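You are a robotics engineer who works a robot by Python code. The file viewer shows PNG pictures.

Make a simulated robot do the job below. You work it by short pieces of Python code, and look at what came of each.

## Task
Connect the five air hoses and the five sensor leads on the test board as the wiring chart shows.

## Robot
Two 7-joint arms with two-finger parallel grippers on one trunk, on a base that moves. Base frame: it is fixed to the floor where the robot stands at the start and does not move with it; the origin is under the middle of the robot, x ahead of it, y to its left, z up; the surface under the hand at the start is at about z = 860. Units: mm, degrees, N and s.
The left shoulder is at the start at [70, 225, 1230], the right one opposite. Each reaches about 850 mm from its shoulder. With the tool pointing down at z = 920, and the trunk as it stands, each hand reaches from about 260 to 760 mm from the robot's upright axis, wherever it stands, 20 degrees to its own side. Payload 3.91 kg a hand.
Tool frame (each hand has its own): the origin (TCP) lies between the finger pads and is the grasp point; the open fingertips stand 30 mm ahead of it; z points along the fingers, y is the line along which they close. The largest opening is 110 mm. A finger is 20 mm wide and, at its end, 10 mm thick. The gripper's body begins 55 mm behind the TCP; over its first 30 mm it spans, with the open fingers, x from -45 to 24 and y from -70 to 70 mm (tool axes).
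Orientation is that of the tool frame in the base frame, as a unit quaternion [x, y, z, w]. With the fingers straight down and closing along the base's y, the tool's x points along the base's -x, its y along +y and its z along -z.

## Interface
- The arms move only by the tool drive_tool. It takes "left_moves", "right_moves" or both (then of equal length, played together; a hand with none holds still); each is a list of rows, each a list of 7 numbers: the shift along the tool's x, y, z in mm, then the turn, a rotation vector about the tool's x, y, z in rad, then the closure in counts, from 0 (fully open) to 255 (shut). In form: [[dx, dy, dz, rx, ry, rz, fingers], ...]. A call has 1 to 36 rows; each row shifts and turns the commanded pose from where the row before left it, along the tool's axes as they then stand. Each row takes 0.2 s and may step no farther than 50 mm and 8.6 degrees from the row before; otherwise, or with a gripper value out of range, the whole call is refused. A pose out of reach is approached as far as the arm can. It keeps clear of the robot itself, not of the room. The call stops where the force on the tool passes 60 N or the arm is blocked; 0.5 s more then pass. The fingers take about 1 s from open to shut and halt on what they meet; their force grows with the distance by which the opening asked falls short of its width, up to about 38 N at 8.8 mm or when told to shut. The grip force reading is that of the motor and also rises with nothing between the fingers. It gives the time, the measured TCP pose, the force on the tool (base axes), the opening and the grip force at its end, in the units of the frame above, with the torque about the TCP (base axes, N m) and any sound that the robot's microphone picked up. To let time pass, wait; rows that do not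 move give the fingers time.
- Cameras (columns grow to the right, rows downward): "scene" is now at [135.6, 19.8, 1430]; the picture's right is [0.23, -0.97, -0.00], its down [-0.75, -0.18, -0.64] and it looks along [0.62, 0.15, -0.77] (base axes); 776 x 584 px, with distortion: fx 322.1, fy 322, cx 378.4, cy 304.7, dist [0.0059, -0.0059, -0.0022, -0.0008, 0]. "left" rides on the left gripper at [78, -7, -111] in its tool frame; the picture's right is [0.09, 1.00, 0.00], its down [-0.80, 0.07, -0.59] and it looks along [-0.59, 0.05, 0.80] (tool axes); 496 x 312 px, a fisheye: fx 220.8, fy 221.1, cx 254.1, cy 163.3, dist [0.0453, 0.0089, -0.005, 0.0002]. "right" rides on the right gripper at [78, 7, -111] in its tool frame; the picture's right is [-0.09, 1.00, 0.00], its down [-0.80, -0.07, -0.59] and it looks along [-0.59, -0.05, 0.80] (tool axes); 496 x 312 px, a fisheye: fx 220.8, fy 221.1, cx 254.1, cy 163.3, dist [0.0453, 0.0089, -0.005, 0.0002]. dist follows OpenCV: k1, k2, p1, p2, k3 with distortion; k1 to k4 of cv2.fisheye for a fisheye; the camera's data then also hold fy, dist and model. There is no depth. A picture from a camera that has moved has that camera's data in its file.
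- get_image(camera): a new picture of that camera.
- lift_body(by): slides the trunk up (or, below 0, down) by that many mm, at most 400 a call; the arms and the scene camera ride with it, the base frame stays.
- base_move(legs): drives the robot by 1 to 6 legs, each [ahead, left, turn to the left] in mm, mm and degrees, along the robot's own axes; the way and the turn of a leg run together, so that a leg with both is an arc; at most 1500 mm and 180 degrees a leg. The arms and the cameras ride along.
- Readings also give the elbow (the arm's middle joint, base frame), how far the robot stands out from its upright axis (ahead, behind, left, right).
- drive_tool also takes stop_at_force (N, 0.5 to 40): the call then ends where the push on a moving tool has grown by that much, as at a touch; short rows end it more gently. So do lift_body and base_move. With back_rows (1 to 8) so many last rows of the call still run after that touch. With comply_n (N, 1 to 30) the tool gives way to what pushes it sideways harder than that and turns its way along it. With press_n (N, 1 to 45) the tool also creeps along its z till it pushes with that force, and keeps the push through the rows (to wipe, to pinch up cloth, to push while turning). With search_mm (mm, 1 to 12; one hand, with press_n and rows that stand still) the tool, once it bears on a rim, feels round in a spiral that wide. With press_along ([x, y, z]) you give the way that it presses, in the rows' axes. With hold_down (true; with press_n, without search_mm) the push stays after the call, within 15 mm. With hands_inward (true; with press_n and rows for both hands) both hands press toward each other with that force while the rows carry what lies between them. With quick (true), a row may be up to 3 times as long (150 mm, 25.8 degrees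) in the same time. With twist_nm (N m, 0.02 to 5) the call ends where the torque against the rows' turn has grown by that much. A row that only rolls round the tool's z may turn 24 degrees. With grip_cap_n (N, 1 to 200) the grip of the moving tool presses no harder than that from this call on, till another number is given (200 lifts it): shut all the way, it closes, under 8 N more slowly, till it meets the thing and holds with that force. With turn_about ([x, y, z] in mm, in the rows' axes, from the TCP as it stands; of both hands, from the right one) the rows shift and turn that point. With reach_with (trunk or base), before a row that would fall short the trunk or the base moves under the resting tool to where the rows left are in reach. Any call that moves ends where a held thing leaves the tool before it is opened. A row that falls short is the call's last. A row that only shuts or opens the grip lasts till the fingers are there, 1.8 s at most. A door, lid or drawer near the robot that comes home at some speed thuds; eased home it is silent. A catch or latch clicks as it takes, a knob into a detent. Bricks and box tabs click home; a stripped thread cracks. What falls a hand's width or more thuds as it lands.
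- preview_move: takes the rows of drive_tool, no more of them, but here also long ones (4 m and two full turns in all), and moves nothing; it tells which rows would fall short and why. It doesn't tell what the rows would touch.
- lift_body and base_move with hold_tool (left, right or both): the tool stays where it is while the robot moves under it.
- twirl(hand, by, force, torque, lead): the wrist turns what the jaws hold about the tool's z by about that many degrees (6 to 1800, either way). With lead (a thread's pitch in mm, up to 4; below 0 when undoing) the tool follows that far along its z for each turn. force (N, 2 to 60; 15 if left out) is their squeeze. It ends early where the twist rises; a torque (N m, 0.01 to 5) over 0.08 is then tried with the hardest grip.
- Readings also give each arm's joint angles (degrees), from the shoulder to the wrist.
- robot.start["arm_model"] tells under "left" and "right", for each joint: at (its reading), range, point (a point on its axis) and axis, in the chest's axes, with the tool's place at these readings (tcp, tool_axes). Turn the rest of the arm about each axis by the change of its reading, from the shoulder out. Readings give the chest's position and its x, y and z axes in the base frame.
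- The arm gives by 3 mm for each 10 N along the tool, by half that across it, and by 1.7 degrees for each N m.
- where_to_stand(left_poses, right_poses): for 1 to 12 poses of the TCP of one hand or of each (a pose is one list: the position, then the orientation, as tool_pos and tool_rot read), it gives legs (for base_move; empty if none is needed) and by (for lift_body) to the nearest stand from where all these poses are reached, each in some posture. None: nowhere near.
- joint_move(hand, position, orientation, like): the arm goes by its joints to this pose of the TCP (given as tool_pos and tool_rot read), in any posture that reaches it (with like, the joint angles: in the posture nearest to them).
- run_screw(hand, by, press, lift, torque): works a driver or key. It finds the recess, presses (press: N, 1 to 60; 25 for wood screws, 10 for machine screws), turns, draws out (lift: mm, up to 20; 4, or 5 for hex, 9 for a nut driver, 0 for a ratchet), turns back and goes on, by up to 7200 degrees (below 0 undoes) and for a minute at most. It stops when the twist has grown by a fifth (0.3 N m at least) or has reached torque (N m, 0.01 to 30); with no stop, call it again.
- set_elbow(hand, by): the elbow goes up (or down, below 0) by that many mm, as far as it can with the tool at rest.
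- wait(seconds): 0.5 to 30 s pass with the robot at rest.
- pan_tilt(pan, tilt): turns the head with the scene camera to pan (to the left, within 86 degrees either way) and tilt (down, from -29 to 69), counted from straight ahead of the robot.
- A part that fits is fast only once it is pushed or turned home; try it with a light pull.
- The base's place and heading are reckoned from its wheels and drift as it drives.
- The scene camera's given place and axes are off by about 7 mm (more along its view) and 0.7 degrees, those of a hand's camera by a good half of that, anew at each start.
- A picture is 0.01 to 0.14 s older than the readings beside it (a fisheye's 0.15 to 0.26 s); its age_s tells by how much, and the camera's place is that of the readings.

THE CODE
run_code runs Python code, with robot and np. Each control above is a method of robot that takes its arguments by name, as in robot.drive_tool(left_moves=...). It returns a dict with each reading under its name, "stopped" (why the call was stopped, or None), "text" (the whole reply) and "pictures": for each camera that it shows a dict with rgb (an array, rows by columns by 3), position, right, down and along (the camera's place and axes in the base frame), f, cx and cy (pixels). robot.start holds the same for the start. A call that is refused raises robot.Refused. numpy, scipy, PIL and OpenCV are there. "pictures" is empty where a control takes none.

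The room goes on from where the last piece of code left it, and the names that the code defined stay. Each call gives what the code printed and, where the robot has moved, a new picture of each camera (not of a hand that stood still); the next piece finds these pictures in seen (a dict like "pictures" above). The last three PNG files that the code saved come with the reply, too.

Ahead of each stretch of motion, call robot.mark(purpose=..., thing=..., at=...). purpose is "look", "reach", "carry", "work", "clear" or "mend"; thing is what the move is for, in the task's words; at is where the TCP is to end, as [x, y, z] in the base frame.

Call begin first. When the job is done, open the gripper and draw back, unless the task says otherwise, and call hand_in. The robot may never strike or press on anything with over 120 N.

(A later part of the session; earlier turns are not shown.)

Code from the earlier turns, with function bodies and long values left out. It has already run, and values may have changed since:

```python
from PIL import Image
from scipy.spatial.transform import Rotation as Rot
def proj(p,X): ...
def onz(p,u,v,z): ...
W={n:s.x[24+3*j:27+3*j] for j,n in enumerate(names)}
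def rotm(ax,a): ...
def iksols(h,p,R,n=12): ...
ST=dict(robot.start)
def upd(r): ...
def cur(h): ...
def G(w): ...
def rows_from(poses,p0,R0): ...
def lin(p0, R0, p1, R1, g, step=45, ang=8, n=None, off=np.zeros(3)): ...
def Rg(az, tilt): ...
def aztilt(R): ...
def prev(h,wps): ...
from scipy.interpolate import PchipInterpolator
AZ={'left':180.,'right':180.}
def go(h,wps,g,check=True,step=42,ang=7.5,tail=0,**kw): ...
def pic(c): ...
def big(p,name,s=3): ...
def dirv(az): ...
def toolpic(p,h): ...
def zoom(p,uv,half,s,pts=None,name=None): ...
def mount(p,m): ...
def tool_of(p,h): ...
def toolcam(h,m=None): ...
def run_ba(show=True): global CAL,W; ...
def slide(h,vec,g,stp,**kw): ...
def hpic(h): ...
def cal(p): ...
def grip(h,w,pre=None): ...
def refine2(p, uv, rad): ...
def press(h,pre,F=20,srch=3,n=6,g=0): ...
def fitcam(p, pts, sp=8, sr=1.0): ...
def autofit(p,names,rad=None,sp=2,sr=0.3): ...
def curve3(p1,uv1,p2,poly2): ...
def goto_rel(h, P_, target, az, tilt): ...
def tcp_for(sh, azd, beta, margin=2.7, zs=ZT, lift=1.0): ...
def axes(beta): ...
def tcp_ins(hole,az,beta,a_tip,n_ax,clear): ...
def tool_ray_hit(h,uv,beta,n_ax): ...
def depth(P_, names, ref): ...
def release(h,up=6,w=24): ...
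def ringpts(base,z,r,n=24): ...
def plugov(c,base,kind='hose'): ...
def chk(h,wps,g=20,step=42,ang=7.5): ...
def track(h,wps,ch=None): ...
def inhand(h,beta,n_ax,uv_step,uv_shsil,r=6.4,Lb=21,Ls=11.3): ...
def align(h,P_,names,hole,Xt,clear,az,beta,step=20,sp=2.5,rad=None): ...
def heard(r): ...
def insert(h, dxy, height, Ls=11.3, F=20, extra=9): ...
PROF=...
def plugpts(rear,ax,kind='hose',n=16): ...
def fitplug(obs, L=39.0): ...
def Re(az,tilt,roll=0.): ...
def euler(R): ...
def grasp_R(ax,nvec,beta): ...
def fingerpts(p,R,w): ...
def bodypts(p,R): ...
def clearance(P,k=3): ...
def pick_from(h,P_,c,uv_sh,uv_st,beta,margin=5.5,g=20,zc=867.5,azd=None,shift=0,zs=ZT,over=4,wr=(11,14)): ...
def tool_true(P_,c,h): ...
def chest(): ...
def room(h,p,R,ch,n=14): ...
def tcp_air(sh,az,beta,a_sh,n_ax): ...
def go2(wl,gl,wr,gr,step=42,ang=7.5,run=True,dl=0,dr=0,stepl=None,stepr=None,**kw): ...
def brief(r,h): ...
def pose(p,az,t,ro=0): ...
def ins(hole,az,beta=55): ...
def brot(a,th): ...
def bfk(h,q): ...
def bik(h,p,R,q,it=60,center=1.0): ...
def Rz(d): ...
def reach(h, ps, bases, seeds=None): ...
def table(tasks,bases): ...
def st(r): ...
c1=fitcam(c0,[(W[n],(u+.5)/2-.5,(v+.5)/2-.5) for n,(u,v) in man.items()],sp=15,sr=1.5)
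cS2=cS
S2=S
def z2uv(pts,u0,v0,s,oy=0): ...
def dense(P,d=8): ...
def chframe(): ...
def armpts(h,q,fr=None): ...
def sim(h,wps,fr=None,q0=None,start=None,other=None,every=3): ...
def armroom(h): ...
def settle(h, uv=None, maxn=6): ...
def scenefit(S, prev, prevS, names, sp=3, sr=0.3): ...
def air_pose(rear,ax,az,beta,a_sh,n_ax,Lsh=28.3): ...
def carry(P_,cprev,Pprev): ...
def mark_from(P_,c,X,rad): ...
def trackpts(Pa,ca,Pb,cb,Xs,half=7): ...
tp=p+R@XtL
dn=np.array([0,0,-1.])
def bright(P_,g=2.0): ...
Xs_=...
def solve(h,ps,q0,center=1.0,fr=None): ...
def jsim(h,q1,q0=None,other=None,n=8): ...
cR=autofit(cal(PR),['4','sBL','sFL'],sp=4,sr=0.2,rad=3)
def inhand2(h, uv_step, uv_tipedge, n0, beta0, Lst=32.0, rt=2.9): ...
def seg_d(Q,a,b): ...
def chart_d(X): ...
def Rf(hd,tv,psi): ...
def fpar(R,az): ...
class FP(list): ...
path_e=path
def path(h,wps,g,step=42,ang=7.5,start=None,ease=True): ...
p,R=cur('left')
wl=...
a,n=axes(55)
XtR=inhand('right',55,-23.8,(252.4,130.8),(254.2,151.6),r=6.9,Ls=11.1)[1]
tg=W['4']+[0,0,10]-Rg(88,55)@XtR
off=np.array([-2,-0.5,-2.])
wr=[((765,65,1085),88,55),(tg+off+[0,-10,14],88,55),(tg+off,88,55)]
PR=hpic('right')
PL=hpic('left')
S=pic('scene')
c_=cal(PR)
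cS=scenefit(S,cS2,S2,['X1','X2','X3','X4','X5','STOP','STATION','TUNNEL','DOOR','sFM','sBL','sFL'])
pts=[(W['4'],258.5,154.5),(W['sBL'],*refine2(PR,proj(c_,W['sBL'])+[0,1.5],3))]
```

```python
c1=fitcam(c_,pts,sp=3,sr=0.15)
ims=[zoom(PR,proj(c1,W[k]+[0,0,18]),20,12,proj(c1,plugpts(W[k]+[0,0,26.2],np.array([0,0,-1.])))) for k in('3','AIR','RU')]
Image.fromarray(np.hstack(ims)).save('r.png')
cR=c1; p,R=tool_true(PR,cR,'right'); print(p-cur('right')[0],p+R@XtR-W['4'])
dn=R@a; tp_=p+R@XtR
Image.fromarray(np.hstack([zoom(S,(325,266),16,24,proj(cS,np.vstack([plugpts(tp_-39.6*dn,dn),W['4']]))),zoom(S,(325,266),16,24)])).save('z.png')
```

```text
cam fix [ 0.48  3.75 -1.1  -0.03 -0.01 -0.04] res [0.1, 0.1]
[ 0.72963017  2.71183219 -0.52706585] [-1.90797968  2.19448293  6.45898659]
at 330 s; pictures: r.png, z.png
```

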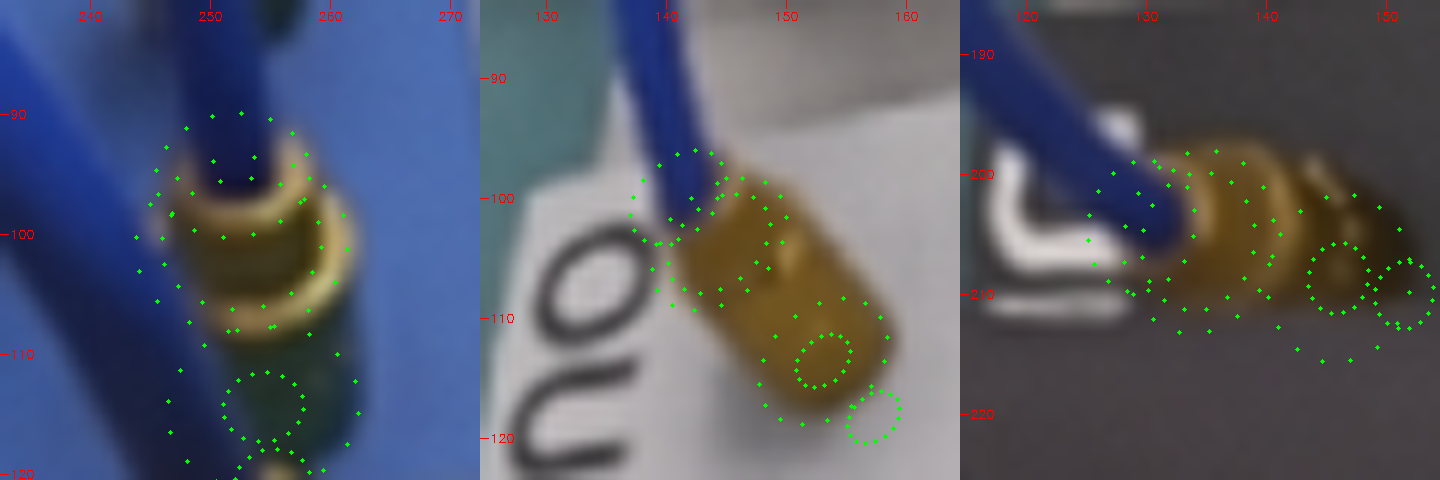

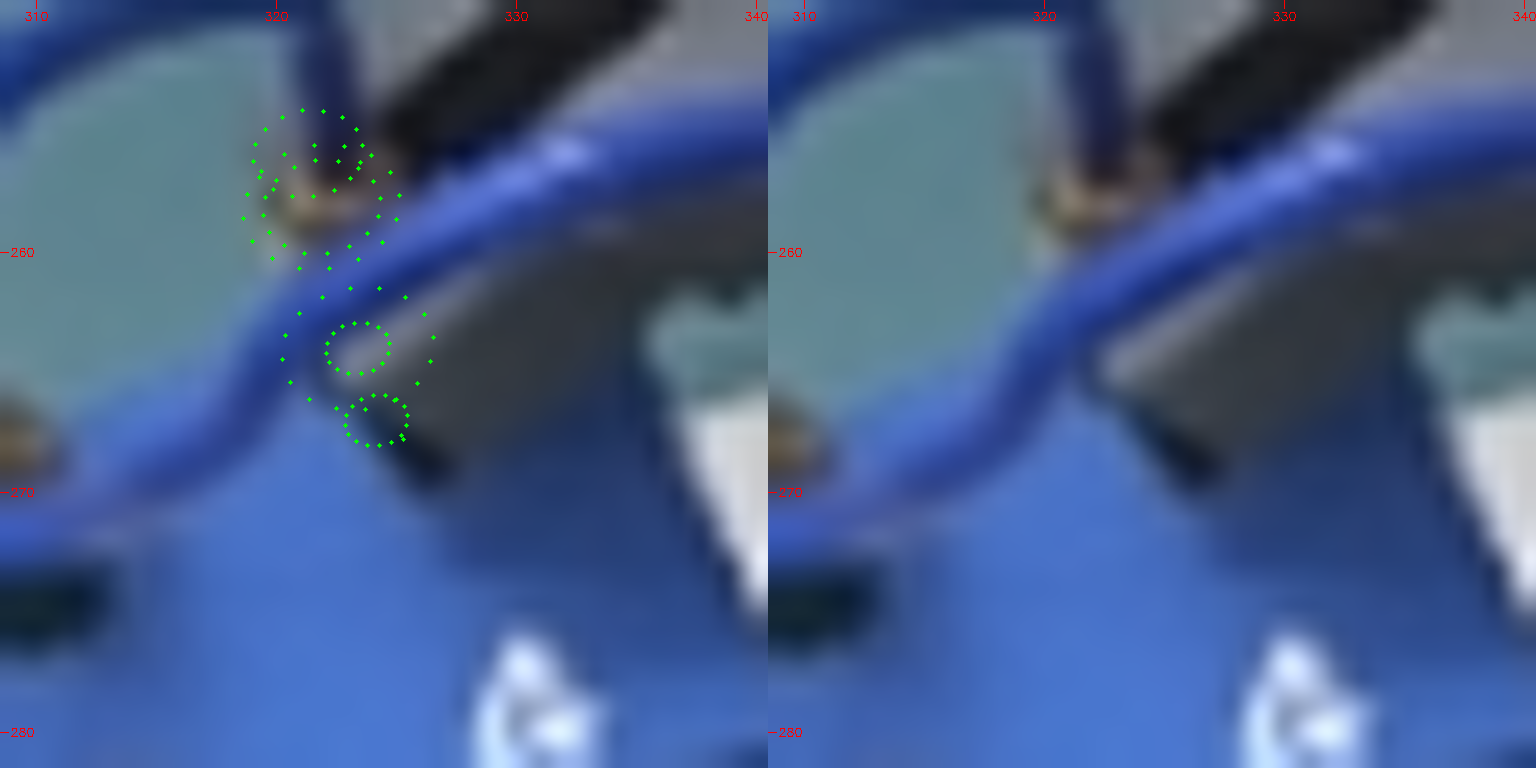

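```python
for hz in(25,26.2,27.5):
    pp=pts+[(W['3']+[0,0,hz],252.8,94.0),(W['AIR']+[0,0,hz],142.3,99.3),(W['RU']+[0,0,hz],130.7,203.5)]
    c2=fitcam(c_,pp,sp=4,sr=0.3); p,R=tool_true(PR,c2,'right'); print(hz,p+R@XtR-W['4'])
ims=[zoom(S,proj(cS,W[k]+[0,0,18]),10,24,proj(cS,plugpts(W[k]+[0,0,26.2],np.array([0,0,-1.]),n=8))) for k in('3','AIR','RD')]
Image.fromarray(np.hstack(ims)).save('r.png')
```

```text
cam fix [-0.22  2.5  -1.34  0.06 -0.07 -0.05] res [1.4, 0.3, 0.7, 0.3, 0.2]
25 [-2.42591223  1.16856426  6.29731688]
  cam fix [-0.1   2.85 -0.27 -0.06 -0.01 -0.07] res [1.0, 0.3, 0.5, 0.4, 0.1]
26.2 [-2.4634742   1.20198861  7.24143699]
  cam fix [ 0.01  3.22  0.94 -0.19  0.05 -0.09] res [0.7, 0.3, 0.3, 0.5, 0.1]
27.5 [-2.49504475  1.22177917  8.3109033 ]
at 330 s; pictures: r.png
```

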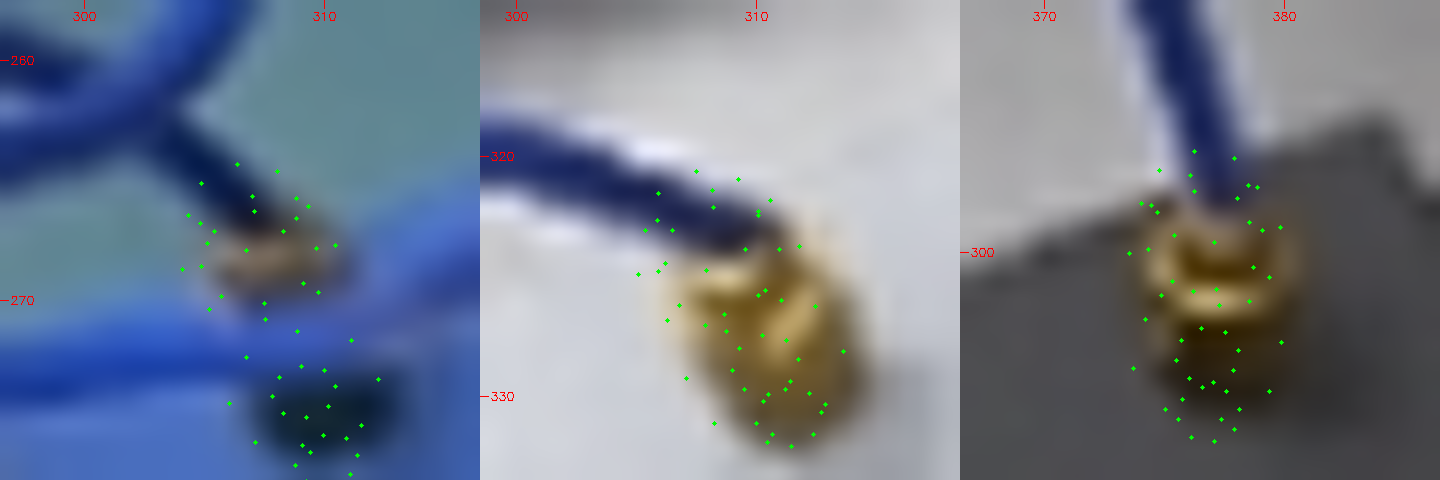

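```python
def inhand3(h,uv_step,uv_sil,n0,beta0,Lb=20.9,r=6.7,Lt=32.0):
    Xst=tool_ray_hit(h,uv_step,beta0,n0)[0]; tc=toolcam(h); bs=np.arange(beta0-12,beta0+12,0.25)
    er=[abs(proj(tc,Xst+Lb*axes(b)[0]+r*axes(b)[1])[1]-uv_sil[1]) for b in bs]; b=bs[np.argmin(er)]; a,n=axes(b); Xt=Xst+Lt*a
    print('beta',b,'step a',round(Xst@a,1),'n',round(Xst@n,1),'tip px',np.round(proj(tc,Xt),1)); return Xt,b
inhand3('left',(250.3,139.8),(248.6,157.8),-23.3,55); inhand3('left',(250.2,137.0),(248.4,156.9),-23.8,55)
Xt2,b2=inhand3('right',(252.4,130.8),(254.2,151.6),-23.8,55); print(np.round(proj(toolcam('right'),XtR),1))
cR=fitcam(c_,pts*3+[(W['3']+[0,0,27],252.8,94.0),(W['AIR']+[0,0,27],142.3,99.3),(W['RU']+[0,0,27],130.7,203.5)],sp=4,sr=0.3); p,R=tool_true(PR,cR,'right')
print(p+R@XtR-W['4'],p+R@Xt2-W['4'])
```

```text
beta 52.75 step a 15.0 n -22.7 tip px [248.1 154.2]
beta 56.0 step a 10.1 n -24.0 tip px [247.8 154.2]
beta 52.75 step a 9.1 n -23.5 tip px [255.7 148.1]
[255.3 149. ]
  cam fix [ 0.14  3.66  1.35 -0.32 -0.08 -0.03] res [0.2, 0.1, 0.2, 0.1, 0.2, 0.1, 1.0, 0.7, 0.1]
[-2.07186112  1.31105914  8.57725646] [-1.74680594  2.55080602  7.4046231 ]
at 330 s; pictures: none, as the robot has not moved
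```

```python
robot.mark(purpose='work',thing='last air hose into port 4',at=[760,155,958])
ok=insert('right',[1.9,-2.1],7.8); print(ok)
```

```text
t=332.1 right p=[759.7 154.3 965.6] az=88.4 tilt=55.1 roll=-0.3 F=[-2.1, -0.9, 6.1] w=12.3 gf=38.2 q=[75.4, 26.1, -104.8, 63.2, -30.1, 42.8, -136.0] elbow=[481.0, -136.1, 1257.5] stop=None
tip depth 5.3
t=334.7 right p=[760.3 155.8 958.1] az=88.6 tilt=55.9 roll=-0.3 F=[-2.4, 0.2, 4.0] w=12.4 gf=38.2 q=[74.4, 25.4, -105.0, 61.6, -29.2, 43.9, -136.3] elbow=[483.3, -134.8, 1252.7] stop=stopped in row 9 (right hand): the force on the tool changed by as much as was asked; the commanded pose now lies on the row's line, as far along as the tool got
   > heard: snap
   > stopped in row 9 (right hand): the force on the tool changed by as much as was asked; the commanded pose now lies on the row's line, as far along as the tool got
tip depth 12.8
True
at 335 s; pictures: scene, right
```

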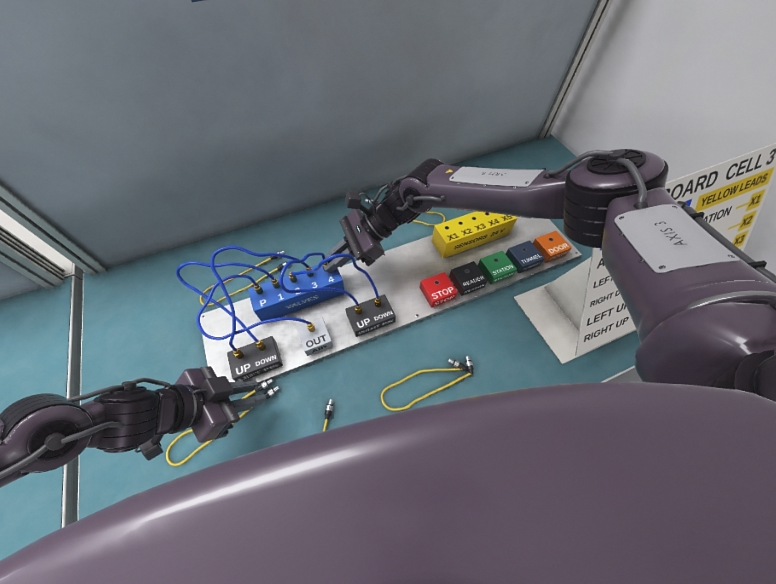

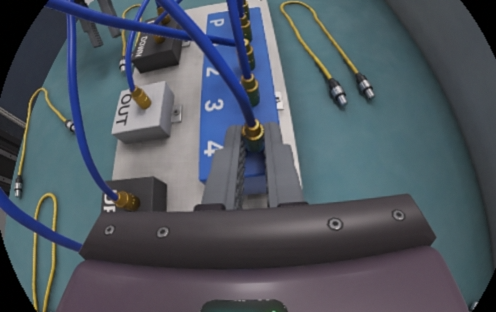

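```python
robot.mark(purpose='clear',thing='air hose in port 4',at=[705,-35,1150])
r=release('right',up=2,w=24)
p,R=cur('right')
wr=[(p-75*R[:,2],88,55,0,24),((750,30,1075),84,56,0,32),((705,-35,1150),76,58,0,32)]
sim('right',wr)
r=go('right',wr,24); armroom('right')
PL=hpic('left'); S=pic('scene'); PR=hpic('right'); c_=cal(PL)
zoom(PL,(268,100),32,14,None,'z.png'); big(S,'s.png',2)
zoom(PL,(350,100),(60,80),6,proj(c_,np.array([W['sFL'],W['LU']+[0,0,26.5],W['LD']+[0,0,26.5],W['LU'],W['LD']])),'l.png');
```

```text
t=336.0 right p=[762.1 156.2 957.6] az=87.9 tilt=54.8 roll=0.4 F=[0.0, -0.1, 0.7] w=24.3 gf=0.1 q=[75.0, 25.4, -105.2, 62.3, -29.9, 42.8, -135.8] elbow=[482.5, -135.7, 1256.0] stop=None
2 [ 759.   75. 1021.] [  84.   37. -109.   70.  -32.   49. -135.] err 0.0 elb [ 461. -183. 1298.] chart 52 wall 206 hoses 93 other nan
5 [ 734.   -2. 1111.] [  94.   54. -106.   83.  -38.   50. -132.] err 0.0 elb [ 393. -239. 1336.] chart 61 wall 235 hoses 144 other nan
7 [ 705.  -35. 1150.] [  96.   65. -103.   91.  -42.   49. -129.] err 0.0 elb [ 341. -263. 1341.] chart 68 wall 268 hoses 175 other nan
t=338.0 right p=[ 700.7  -36.8 1151.8] az=76.4 tilt=58.1 roll=-0.5 F=[0.2, -0.4, 1.1] w=32.2 gf=0.0 q=[94.6, 65.6, -100.3, 91.4, -43.2, 48.1, -130.5] elbow=[334.2, -266.1, 1340.0] stop=None
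right chart 65 wall 271
at 338 s; pictures: scene, right, z.png, s.png, l.png
```

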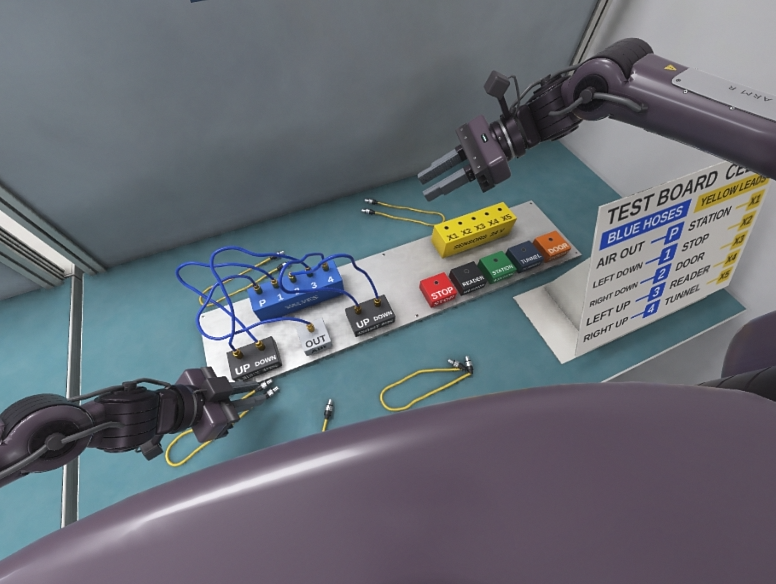

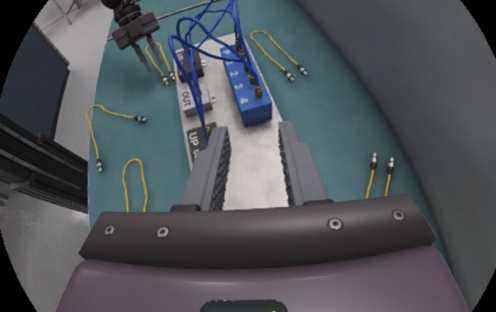

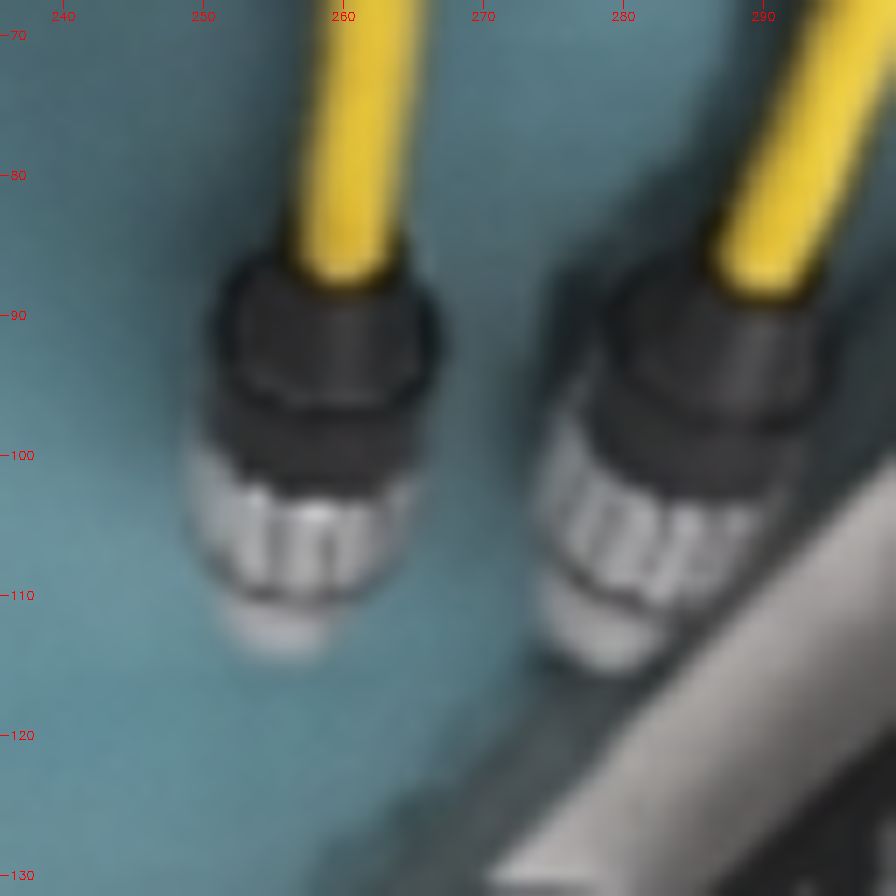

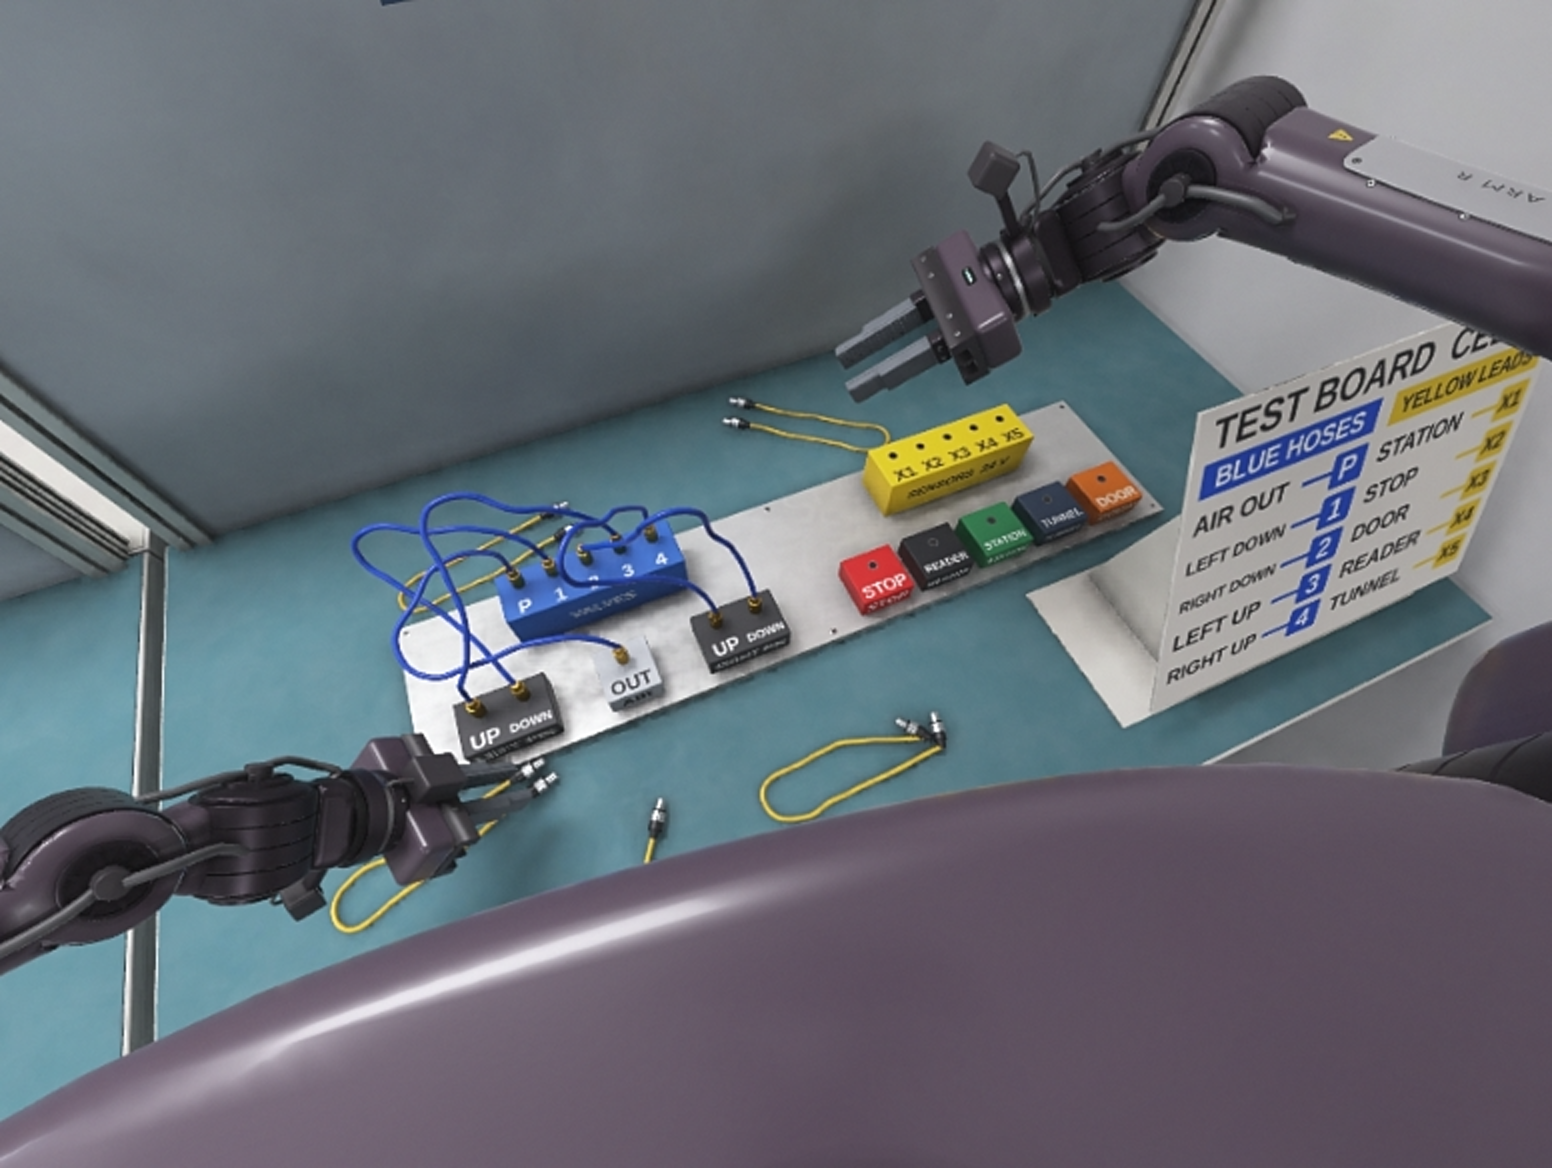

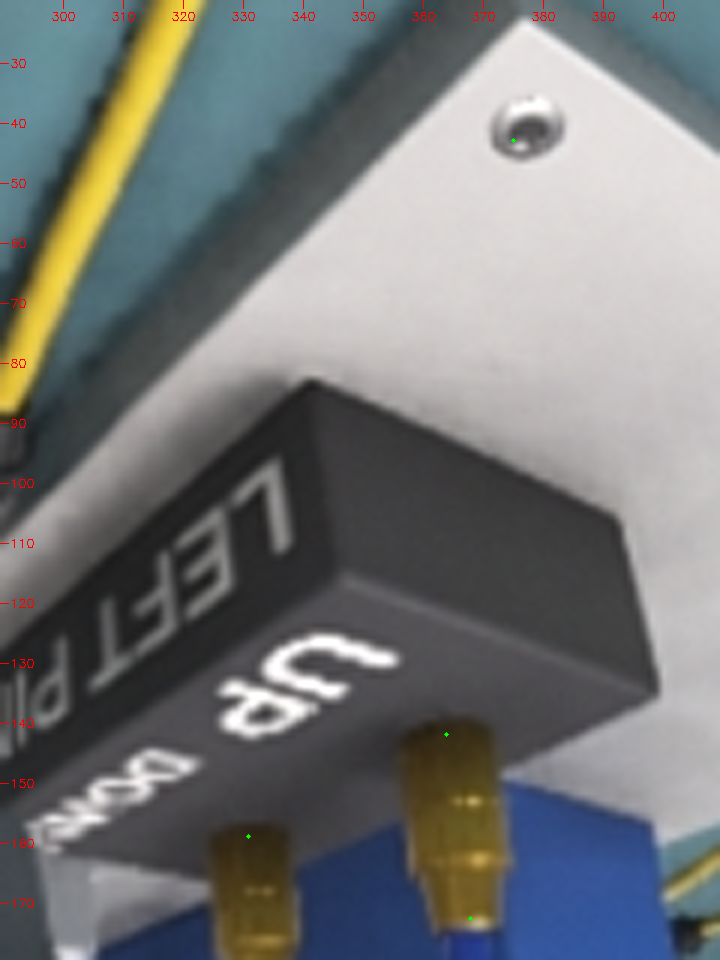

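```python
cL=fitcam(c_,[(W['sFL'],377.5,41.0),(W['LU']+[0,0,27],367,174),(W['LU']+[0,0,0.5],364.3,143)],sp=2.5,sr=0.15)
print(tool_true(PL,cL,'left')[0]-cur('left')[0])
zc=867.7
T_=[onz(cL,*uv,zc) for uv in[(259.8,85.3),(258.7,91.0),(256.8,104.8),(255.7,111)]]; R_=[onz(cL,*uv,zc) for uv in[(290.2,86.0),(287,92.2),(281.5,105.5)]]
print(np.round(T_,1),np.round(R_,1)); v=T_[3]-T_[0]; dz=np.degrees(np.arctan2(v[1],v[0])); print(dz,[round(np.linalg.norm(x-T_[0]),1) for x in T_])
u=dirv(dz); lft=dirv(dz+90); print('root along',[round((x-T_[1])@u,1) for x in R_],'lateral',[round((x-T_[1])@lft,1) for x in R_])
print('dia',np.linalg.norm(onz(cL,250.3,91,zc)-onz(cL,267,91.5,zc)),'barrel',np.linalg.norm(onz(cL,251,110.5,zc)-onz(cL,260.3,111.5,zc)))
```

```text
cam fix [ 1.68 -2.43 -1.62 -0.07  0.05  0.2 ] res [1.1, 1.3, 0.1]
[ 1.2528819  -3.07741191 -2.07884016]
[[557.3 394.8 867.7]
 [559.1 387.7 867.7]
 [564.7 368.6 867.7]
 [567.4 358.7 867.7]] [[578.7 404.1 867.7]
 [580.2 396.  867.7]
 [584.7 376.9 867.7]]
-74.28863531322112 [np.float64(0.0), np.float64(7.3), np.float64(27.2), np.float64(37.5)]
root along [np.float64(-10.4), np.float64(-2.2), np.float64(17.3)] lateral [np.float64(23.3), np.float64(22.5), np.float64(21.7)]
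dia 13.355652927179268 barrel 8.601874994003747
at 338 s; pictures: none, as the robot has not moved
```

```python
PROF['lead']=[(0,3.6),(7.3,5.3),(7.3,6.7),(27.5,6.7),(27.5,4.3),(38,4.3)]
tc_,ash=tcp_for(T_[2],dz,55,6.0); tc_=tc_-3.8*lft; off=cur('left')[0]-tool_true(PL,cL,'left')[0]; t1=tc_+off; print(t1)
robot.mark(purpose='reach',thing='sensor lead',at=[float(v) for v in np.round(t1)])
PLb,cLb=PL,cL
r=go('left',[(t1+[0,0,17],dz+180,-35)],17,step=15,ang=4,tail=1)
PL=hpic('left'); c_=carry(PL,cLb,PLb)
Xs_=[W['sFL'],W['LU']+[0,0,20],W['LD']+[0,0,20],onz(cLb,341.5,83,874),onz(cLb,346,116,902.8),onz(cLb,399,135,902.8),onz(cLb,168,132,zc)]
cL=fitcam(c_,trackpts(PLb,cLb,PL,c_,Xs_),sp=2,sr=0.2); p,R=tool_true(PL,cL,'left'); print('to go',tc_-p,(tc_-p)@u,(tc_-p)@lft)
ax_=dirv(dz); zoom(PL,(262,130),32,14,proj(cL,np.vstack([plugpts(T_[0],ax_,'lead'),plugpts(R_[0],dirv(-77),'lead')])),'z.png');
```

```text
[551.54097608 400.11000256 893.81558942]
t=339.3 left p=[552.5 399.8 908.5] az=105.7 tilt=-34.8 roll=0.2 F=[0.6, 0.1, -0.1] w=17.2 gf=0.0 q=[50.3, 83.4, -98.7, 125.3, -21.1, -7.1, 46.9] elbow=[394.2, 749.2, 1295.8] stop=None
  cam fix [ 0.04 -0.12  1.51  0.48 -0.05 -0.04] res [0.2, 1.1, 0.4, 0.1, 0.4, 0.8, 0.1]
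to go [ -0.69145443  -0.1810624  -17.08589261] -0.012942349203002525 -0.7146504869011361
at 339 s; pictures: scene, left, z.png
```

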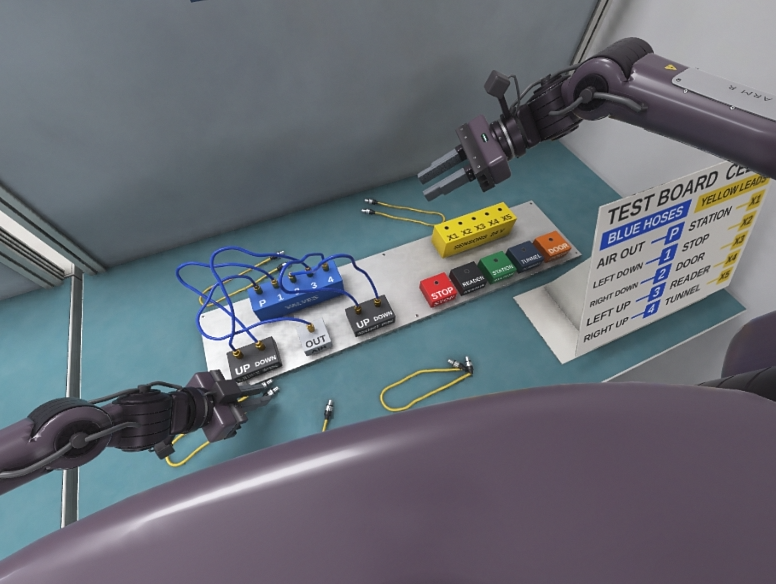

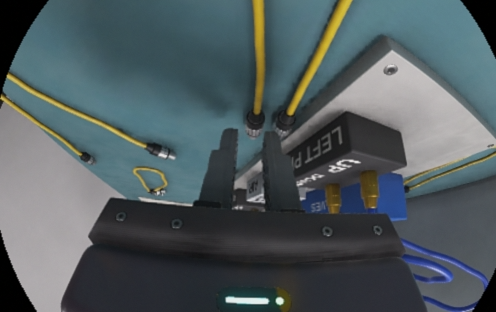

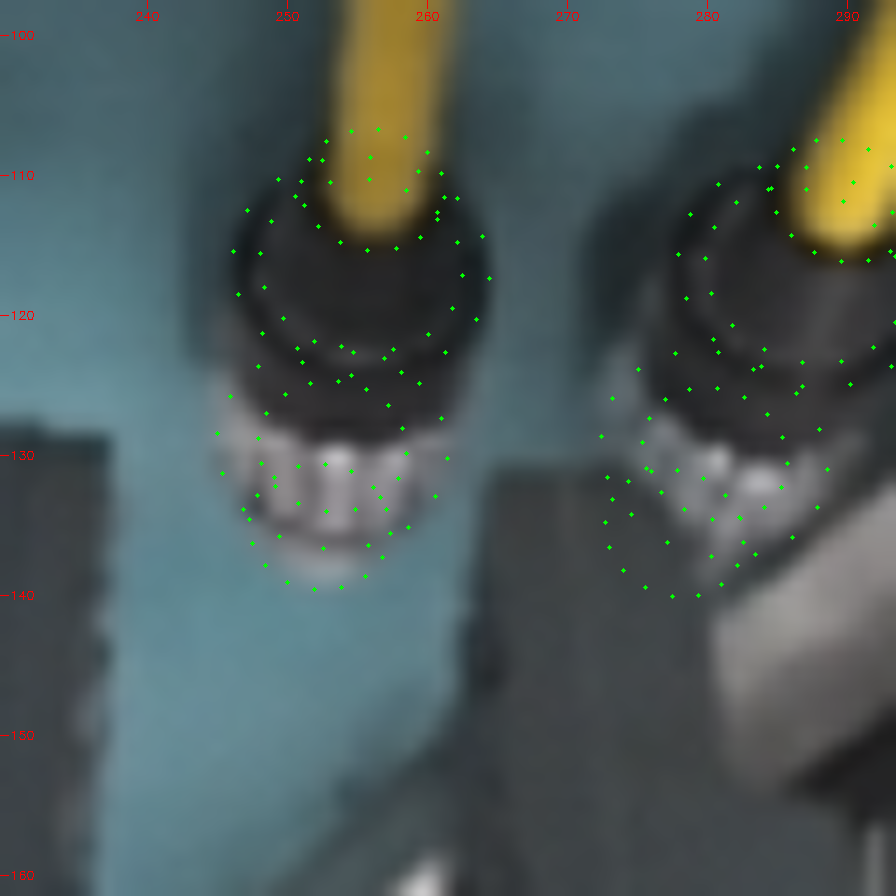

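```python
def touchdown(h,dxy,dz,g,over=6,F=3.0):
    p,R=cur(h); z0=p[2]; row=lambda d_:[float(v) for v in R.T@np.array(d_,float)]+[0.,0.,0.,G(g)]
    h1=max(dz-4,1); rows=[row([dxy[0],dxy[1],-h1/3])]+[row([0,0,-h1/3])]*2+[row([0,0,-1.3])]*int(np.ceil((dz-h1+over)/1.3))
    r=upd(robot.drive_tool(**{h+'_moves':rows},stop_at_force=F)); brief(r,h); print('went down',round(z0-cur(h)[0][2],1),'of',round(dz,1),'touch' if r['stopped'] else 'NO TOUCH'); return r
r=touchdown('left',(-0.9*lft)[:2],17.1,17,F=4)
PL=hpic('left'); zoom(PL,(262,140),32,14,None,'z.png');
```

```text
t=341.9 left p=[549.5 399.3 889.7] az=105.7 tilt=-34.9 roll=0.2 F=[-0.3, 0.4, 1.8] w=17.2 gf=0.0 q=[48.2, 80.9, -99.7, 122.4, -18.3, -7.3, 45.2] elbow=[402.0, 747.0, 1285.3] stop=stopped in row 11 (left hand): the force on the tool changed by as much as was asked; the commanded pose now lies on the row's line, as far along as the tool got
   > stopped in row 11 (left hand): the force on the tool changed by as much as was asked; the commanded pose now lies on the row's line, as far along as the tool got
went down 18.8 of 17.1 touch
at 342 s; pictures: scene, left, z.png
```

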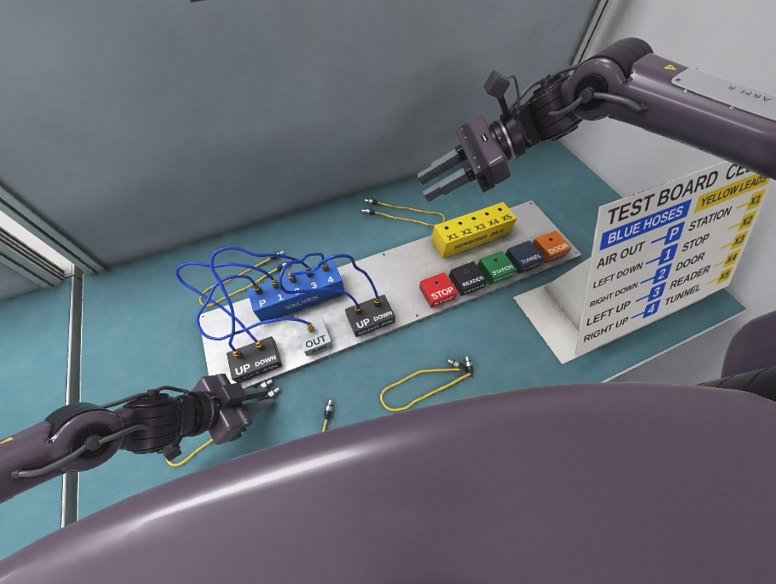

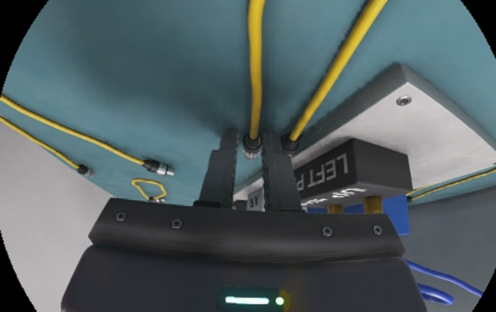

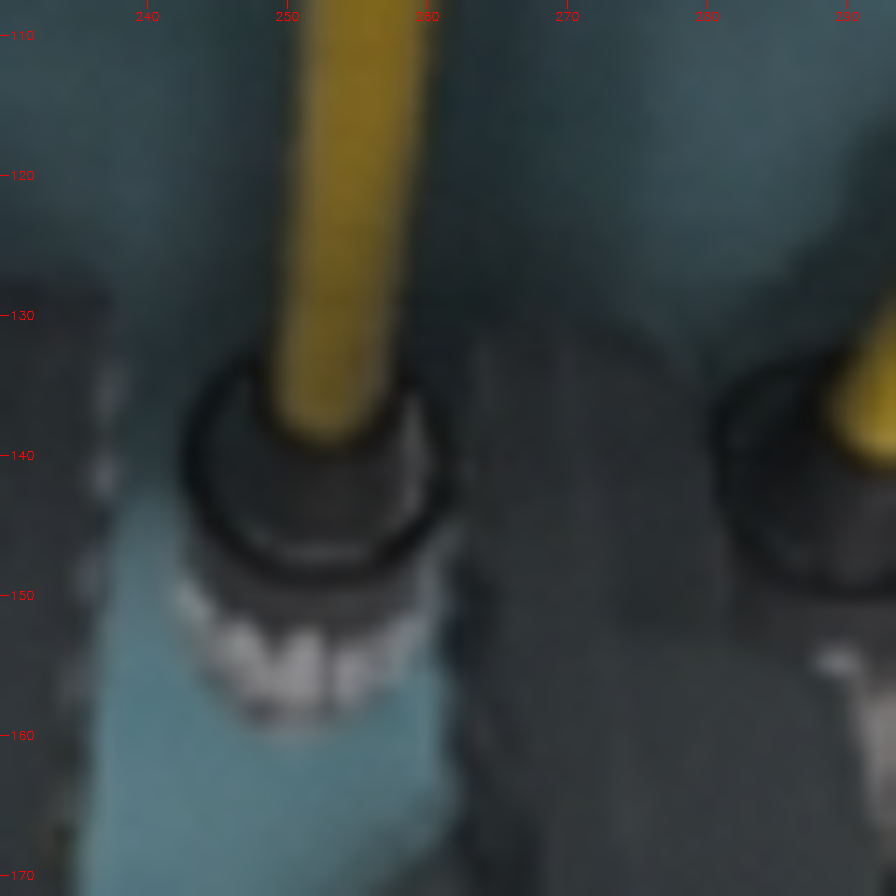

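```python
r=upd(robot.drive_tool(left_moves=[[float(v) for v in cur('left')[1].T@np.array([0,0,0.8])]+[0,0,0,G(17)],[0,0,0,0,0,0,255.]])); brief(r,'left')
if 11<ST['left_width']<14.5:
    robot.mark(purpose='carry',thing='sensor lead',at=[540,405,1040])
    p,R=cur('left'); r=go('left',[(p+[-10,6,55],105,-35)],0,step=25)
PL=hpic('left'); zoom(bright(PL,1.4),(250,145),24,16,None,'z.png');
```

```text
t=343.1 left p=[550.1 400.2 892. ] az=105.4 tilt=-34.8 roll=-0.0 F=[-0.2, 0.5, 0.4] w=12.0 gf=38.4 q=[48.2, 81.0, -99.6, 122.5, -18.2, -7.2, 45.0] elbow=[402.0, 747.0, 1285.3] stop=None
t=344.4 left p=[540.8 406.4 945.6] az=105.4 tilt=-34.8 roll=-0.0 F=[0.4, 0.6, 1.0] w=12.0 gf=38.3 q=[51.1, 90.0, -95.5, 132.0, -24.8, -6.5, 48.5] elbow=[370.9, 755.8, 1317.7] stop=None
at 344 s; pictures: scene, left, z.png
```

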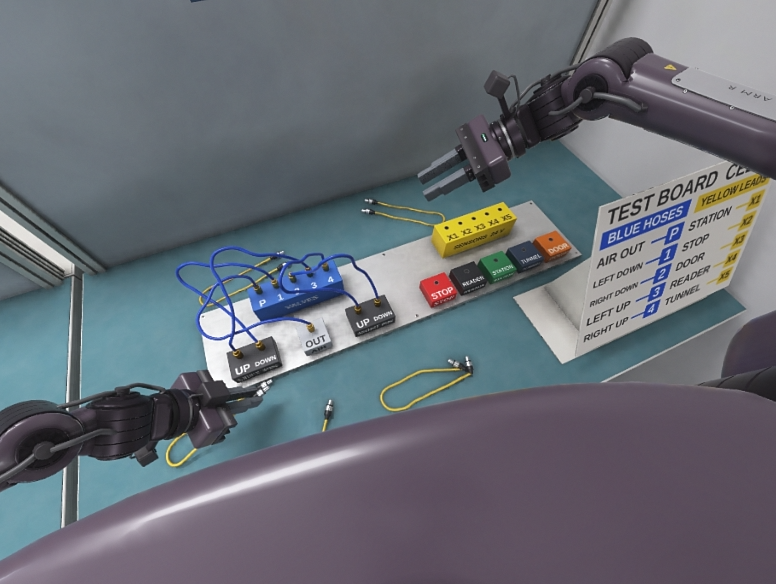

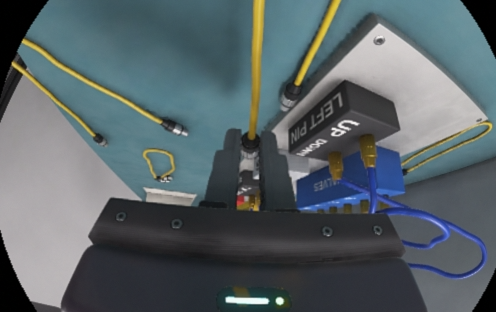

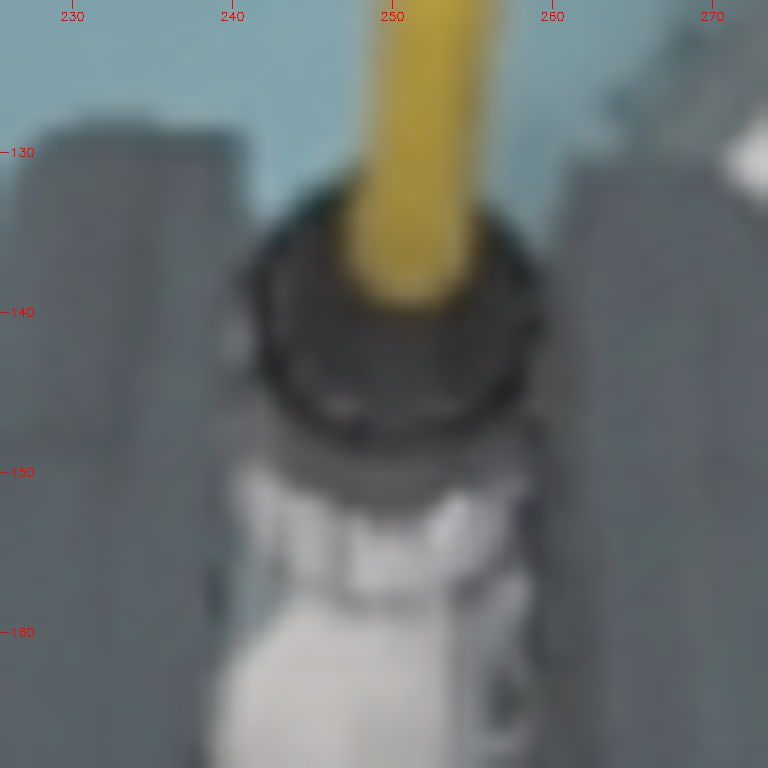

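```python
Lp={'hold':((541,406,1034),105,-35),'pass':((565,150,1330),105,-35),'top':((690,-130,1330),-50,55),'STAT':(ins('STATION',-60),-60,55),'DOOR':(ins('DOOR',-78),-78,55),'READ':(ins('READER',-30),-30,55),'TUNN':(ins('TUNNEL',-48),-48,55),'Y2':((467,289,892),152,-35),'Y3':((440,-20,892),166,-35)}
Rp={'X1':(ins('X1',90),90,58),'X5':(ins('X5',90),90,58)}
tasks=[('left',k,v) for k,v in Lp.items()]+[('right',k,v) for k,v in Rp.items()]
bases=[(x,y,hd,z) for x in(190,220,250) for y in(-140,-180) for hd in(6,12) for z in(1420,)]
o=table(tasks,bases)
```

```text
L:hold     L:pass      L:top     L:STAT     L:DOOR     L:READ     L:TUNN       L:Y2       L:Y3       R:X1       R:X5
(190, -140, 6, 1420)        20/425      5/425     25/244     43/124     20/45      42/131     35/44      46/425     31/162     38/52      32/49  
(190, -140, 12, 1420)       19/442     12/442     31/244     42/124     12/45      42/131     29/44      47/442     32/162     40/63      34/58  
(190, -180, 6, 1420)        16/401      1/401     23/244     43/124     27/45      44/131     42/44      51/401     29/162     39/53      34/50  
(190, -180, 12, 1420)       17/418      8/418     29/244     42/124     19/45      43/131     36/44      53/418     30/162     41/65      36/59  
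(220, -140, 6, 1420)        21/408      2/408     19/244     42/124     23/45      41/131     36/44      44/408     30/162     39/65      33/60  
(220, -140, 12, 1420)       19/424     10/424     24/244     41/124     16/45      40/131     31/44      45/424     31/162     41/75      36/69  
(220, -180, 6, 1420)        16/383     21/383     17/244     42/124     30/45      42/131     41/44      50/383     28/162     39/67      35/53  
(220, -180, 12, 1420)       16/400      4/400     22/244     41/124     23/45      42/131     38/44      50/400     29/162     41/78      37/48  
(250, -140, 6, 1420)        23/392      2/392     13/244     41/124     26/45      39/131     38/44      43/392     30/162     39/77      34/63  
(250, -140, 12, 1420)       19/407      6/407     18/244     40/124     19/45      38/131     33/44      43/407     30/162     41/88      35/62  
(250, -180, 6, 1420)        16/366     16/366     11/244     41/124     33/45      40/131     39/44      49/366     28/162     40/79      36/34  
(250, -180, 12, 1420)       15/382      1/382     16/244     40/124     26/45      40/131     38/44      49/382     28/162     42/91      36/32
at 344 s; pictures: none, as the robot has not moved
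```

```python
robot.mark(purpose='carry',thing='sensor lead',at=[541,406,1034])
r=upd(robot.set_elbow(hand='right',by=90)); brief(r,'right')
r=upd(robot.lift_body(by=88)); st(r)
eb=np.array(ST['right_elbow']); b=np.array(ST['robot x, y, heading']); rel=Rz(-b[2])@(eb-[b[0],b[1],0]); print('elbow after',Rz(8)@rel+[215,-150,0])
if (Rz(8)@rel)[1]-150>-590:
    r=upd(robot.base_move(legs=[[16,-404,17]],hold_tool='left')); st(r); AZ['right']+=17; brief(r,'left'); brief(r,'right'); armroom('right')
    r=upd(robot.pan_tilt(pan=-8,tilt=58))
    S=pic('scene'); big(S,'s.png',2)
```

```text
t=345.9 right p=[ 700.9  -36.3 1151.9] az=76.6 tilt=58.0 roll=-0.5 F=[0.6, -0.1, -0.2] w=32.2 gf=0.0 q=[123.2, 59.2, -143.8, 94.4, -9.0, 53.1, -110.5] elbow=[340.6, -249.4, 1407.7] stop=None
   > right hand out of reach, approached as far as the arm can: row 1
['clock: 347.6', 'trunk travel left (down, up): [-915.0, 25.0]', 'robot x, y, heading: [202.5, 253.9, -9.0]', 'stands out: [592.0, 265.0, 593.0, 552.0]', 'chest position: [209.2, 252.3, 1419.9]', 'head pan, tilt: [-14.0, 60.0]'] None
elbow after [ 491.52835482 -593.42656549 1497.4       ]
at 348 s; pictures: scene, right, left
```

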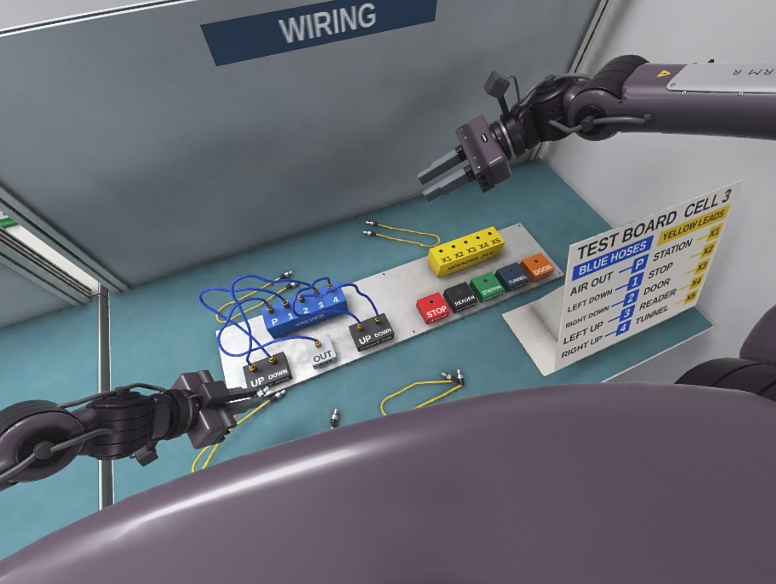

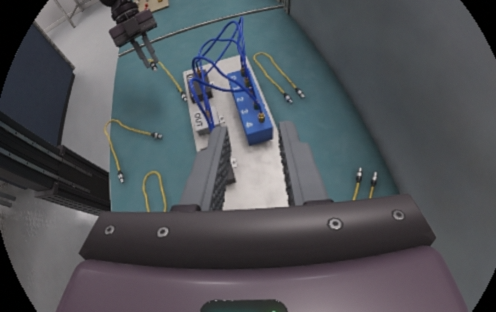

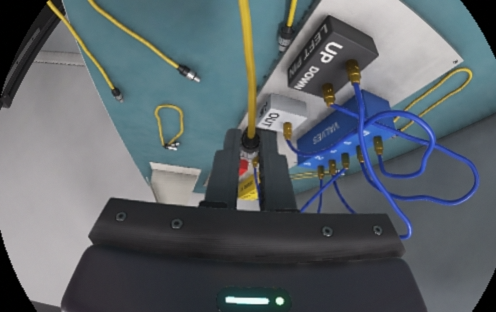

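```python
r=upd(robot.base_move(legs=[[10,-389,19]],hold_tool='left')); st(r); AZ['right']+=19; brief(r,'left'); brief(r,'right'); armroom('right')
r=upd(robot.pan_tilt(pan=-12,tilt=58))
S=pic('scene'); PR=hpic('right'); PL=hpic('left'); big(S,'s.png',2); big(PR,'r.png',2)
```

```text
['clock: 355.7', 'trunk travel left (down, up): [-912.0, 28.0]', 'robot x, y, heading: [213.9, -124.5, 9.7]', 'stands out: [592.0, 265.0, 644.0, 552.0]', 'chest position: [217.3, -125.8, 1416.6]', 'head pan, tilt: [-14.0, 60.0]'] None
t=355.7 left p=[ 539.3  412.8 1033.5] az=105.2 tilt=-35.1 roll=0.1 F=[0.6, 0.0, -0.7] w=12.0 gf=38.4 q=[66.7, 77.1, -91.7, 67.3, -67.7, 39.5, -4.1] elbow=[271.9, 406.2, 1385.4] stop=None
t=355.7 right p=[ 778.  -239.1 1238.4] az=95.5 tilt=58.0 roll=-0.5 F=[-0.5, -0.1, 0.0] w=32.2 gf=0.1 q=[124.1, 59.3, -144.4, 94.8, -8.9, 53.1, -110.2] elbow=[507.7, -560.5, 1492.0] stop=None
right chart 67 wall 174
at 357 s; pictures: scene, right, left, s.png, r.png
```

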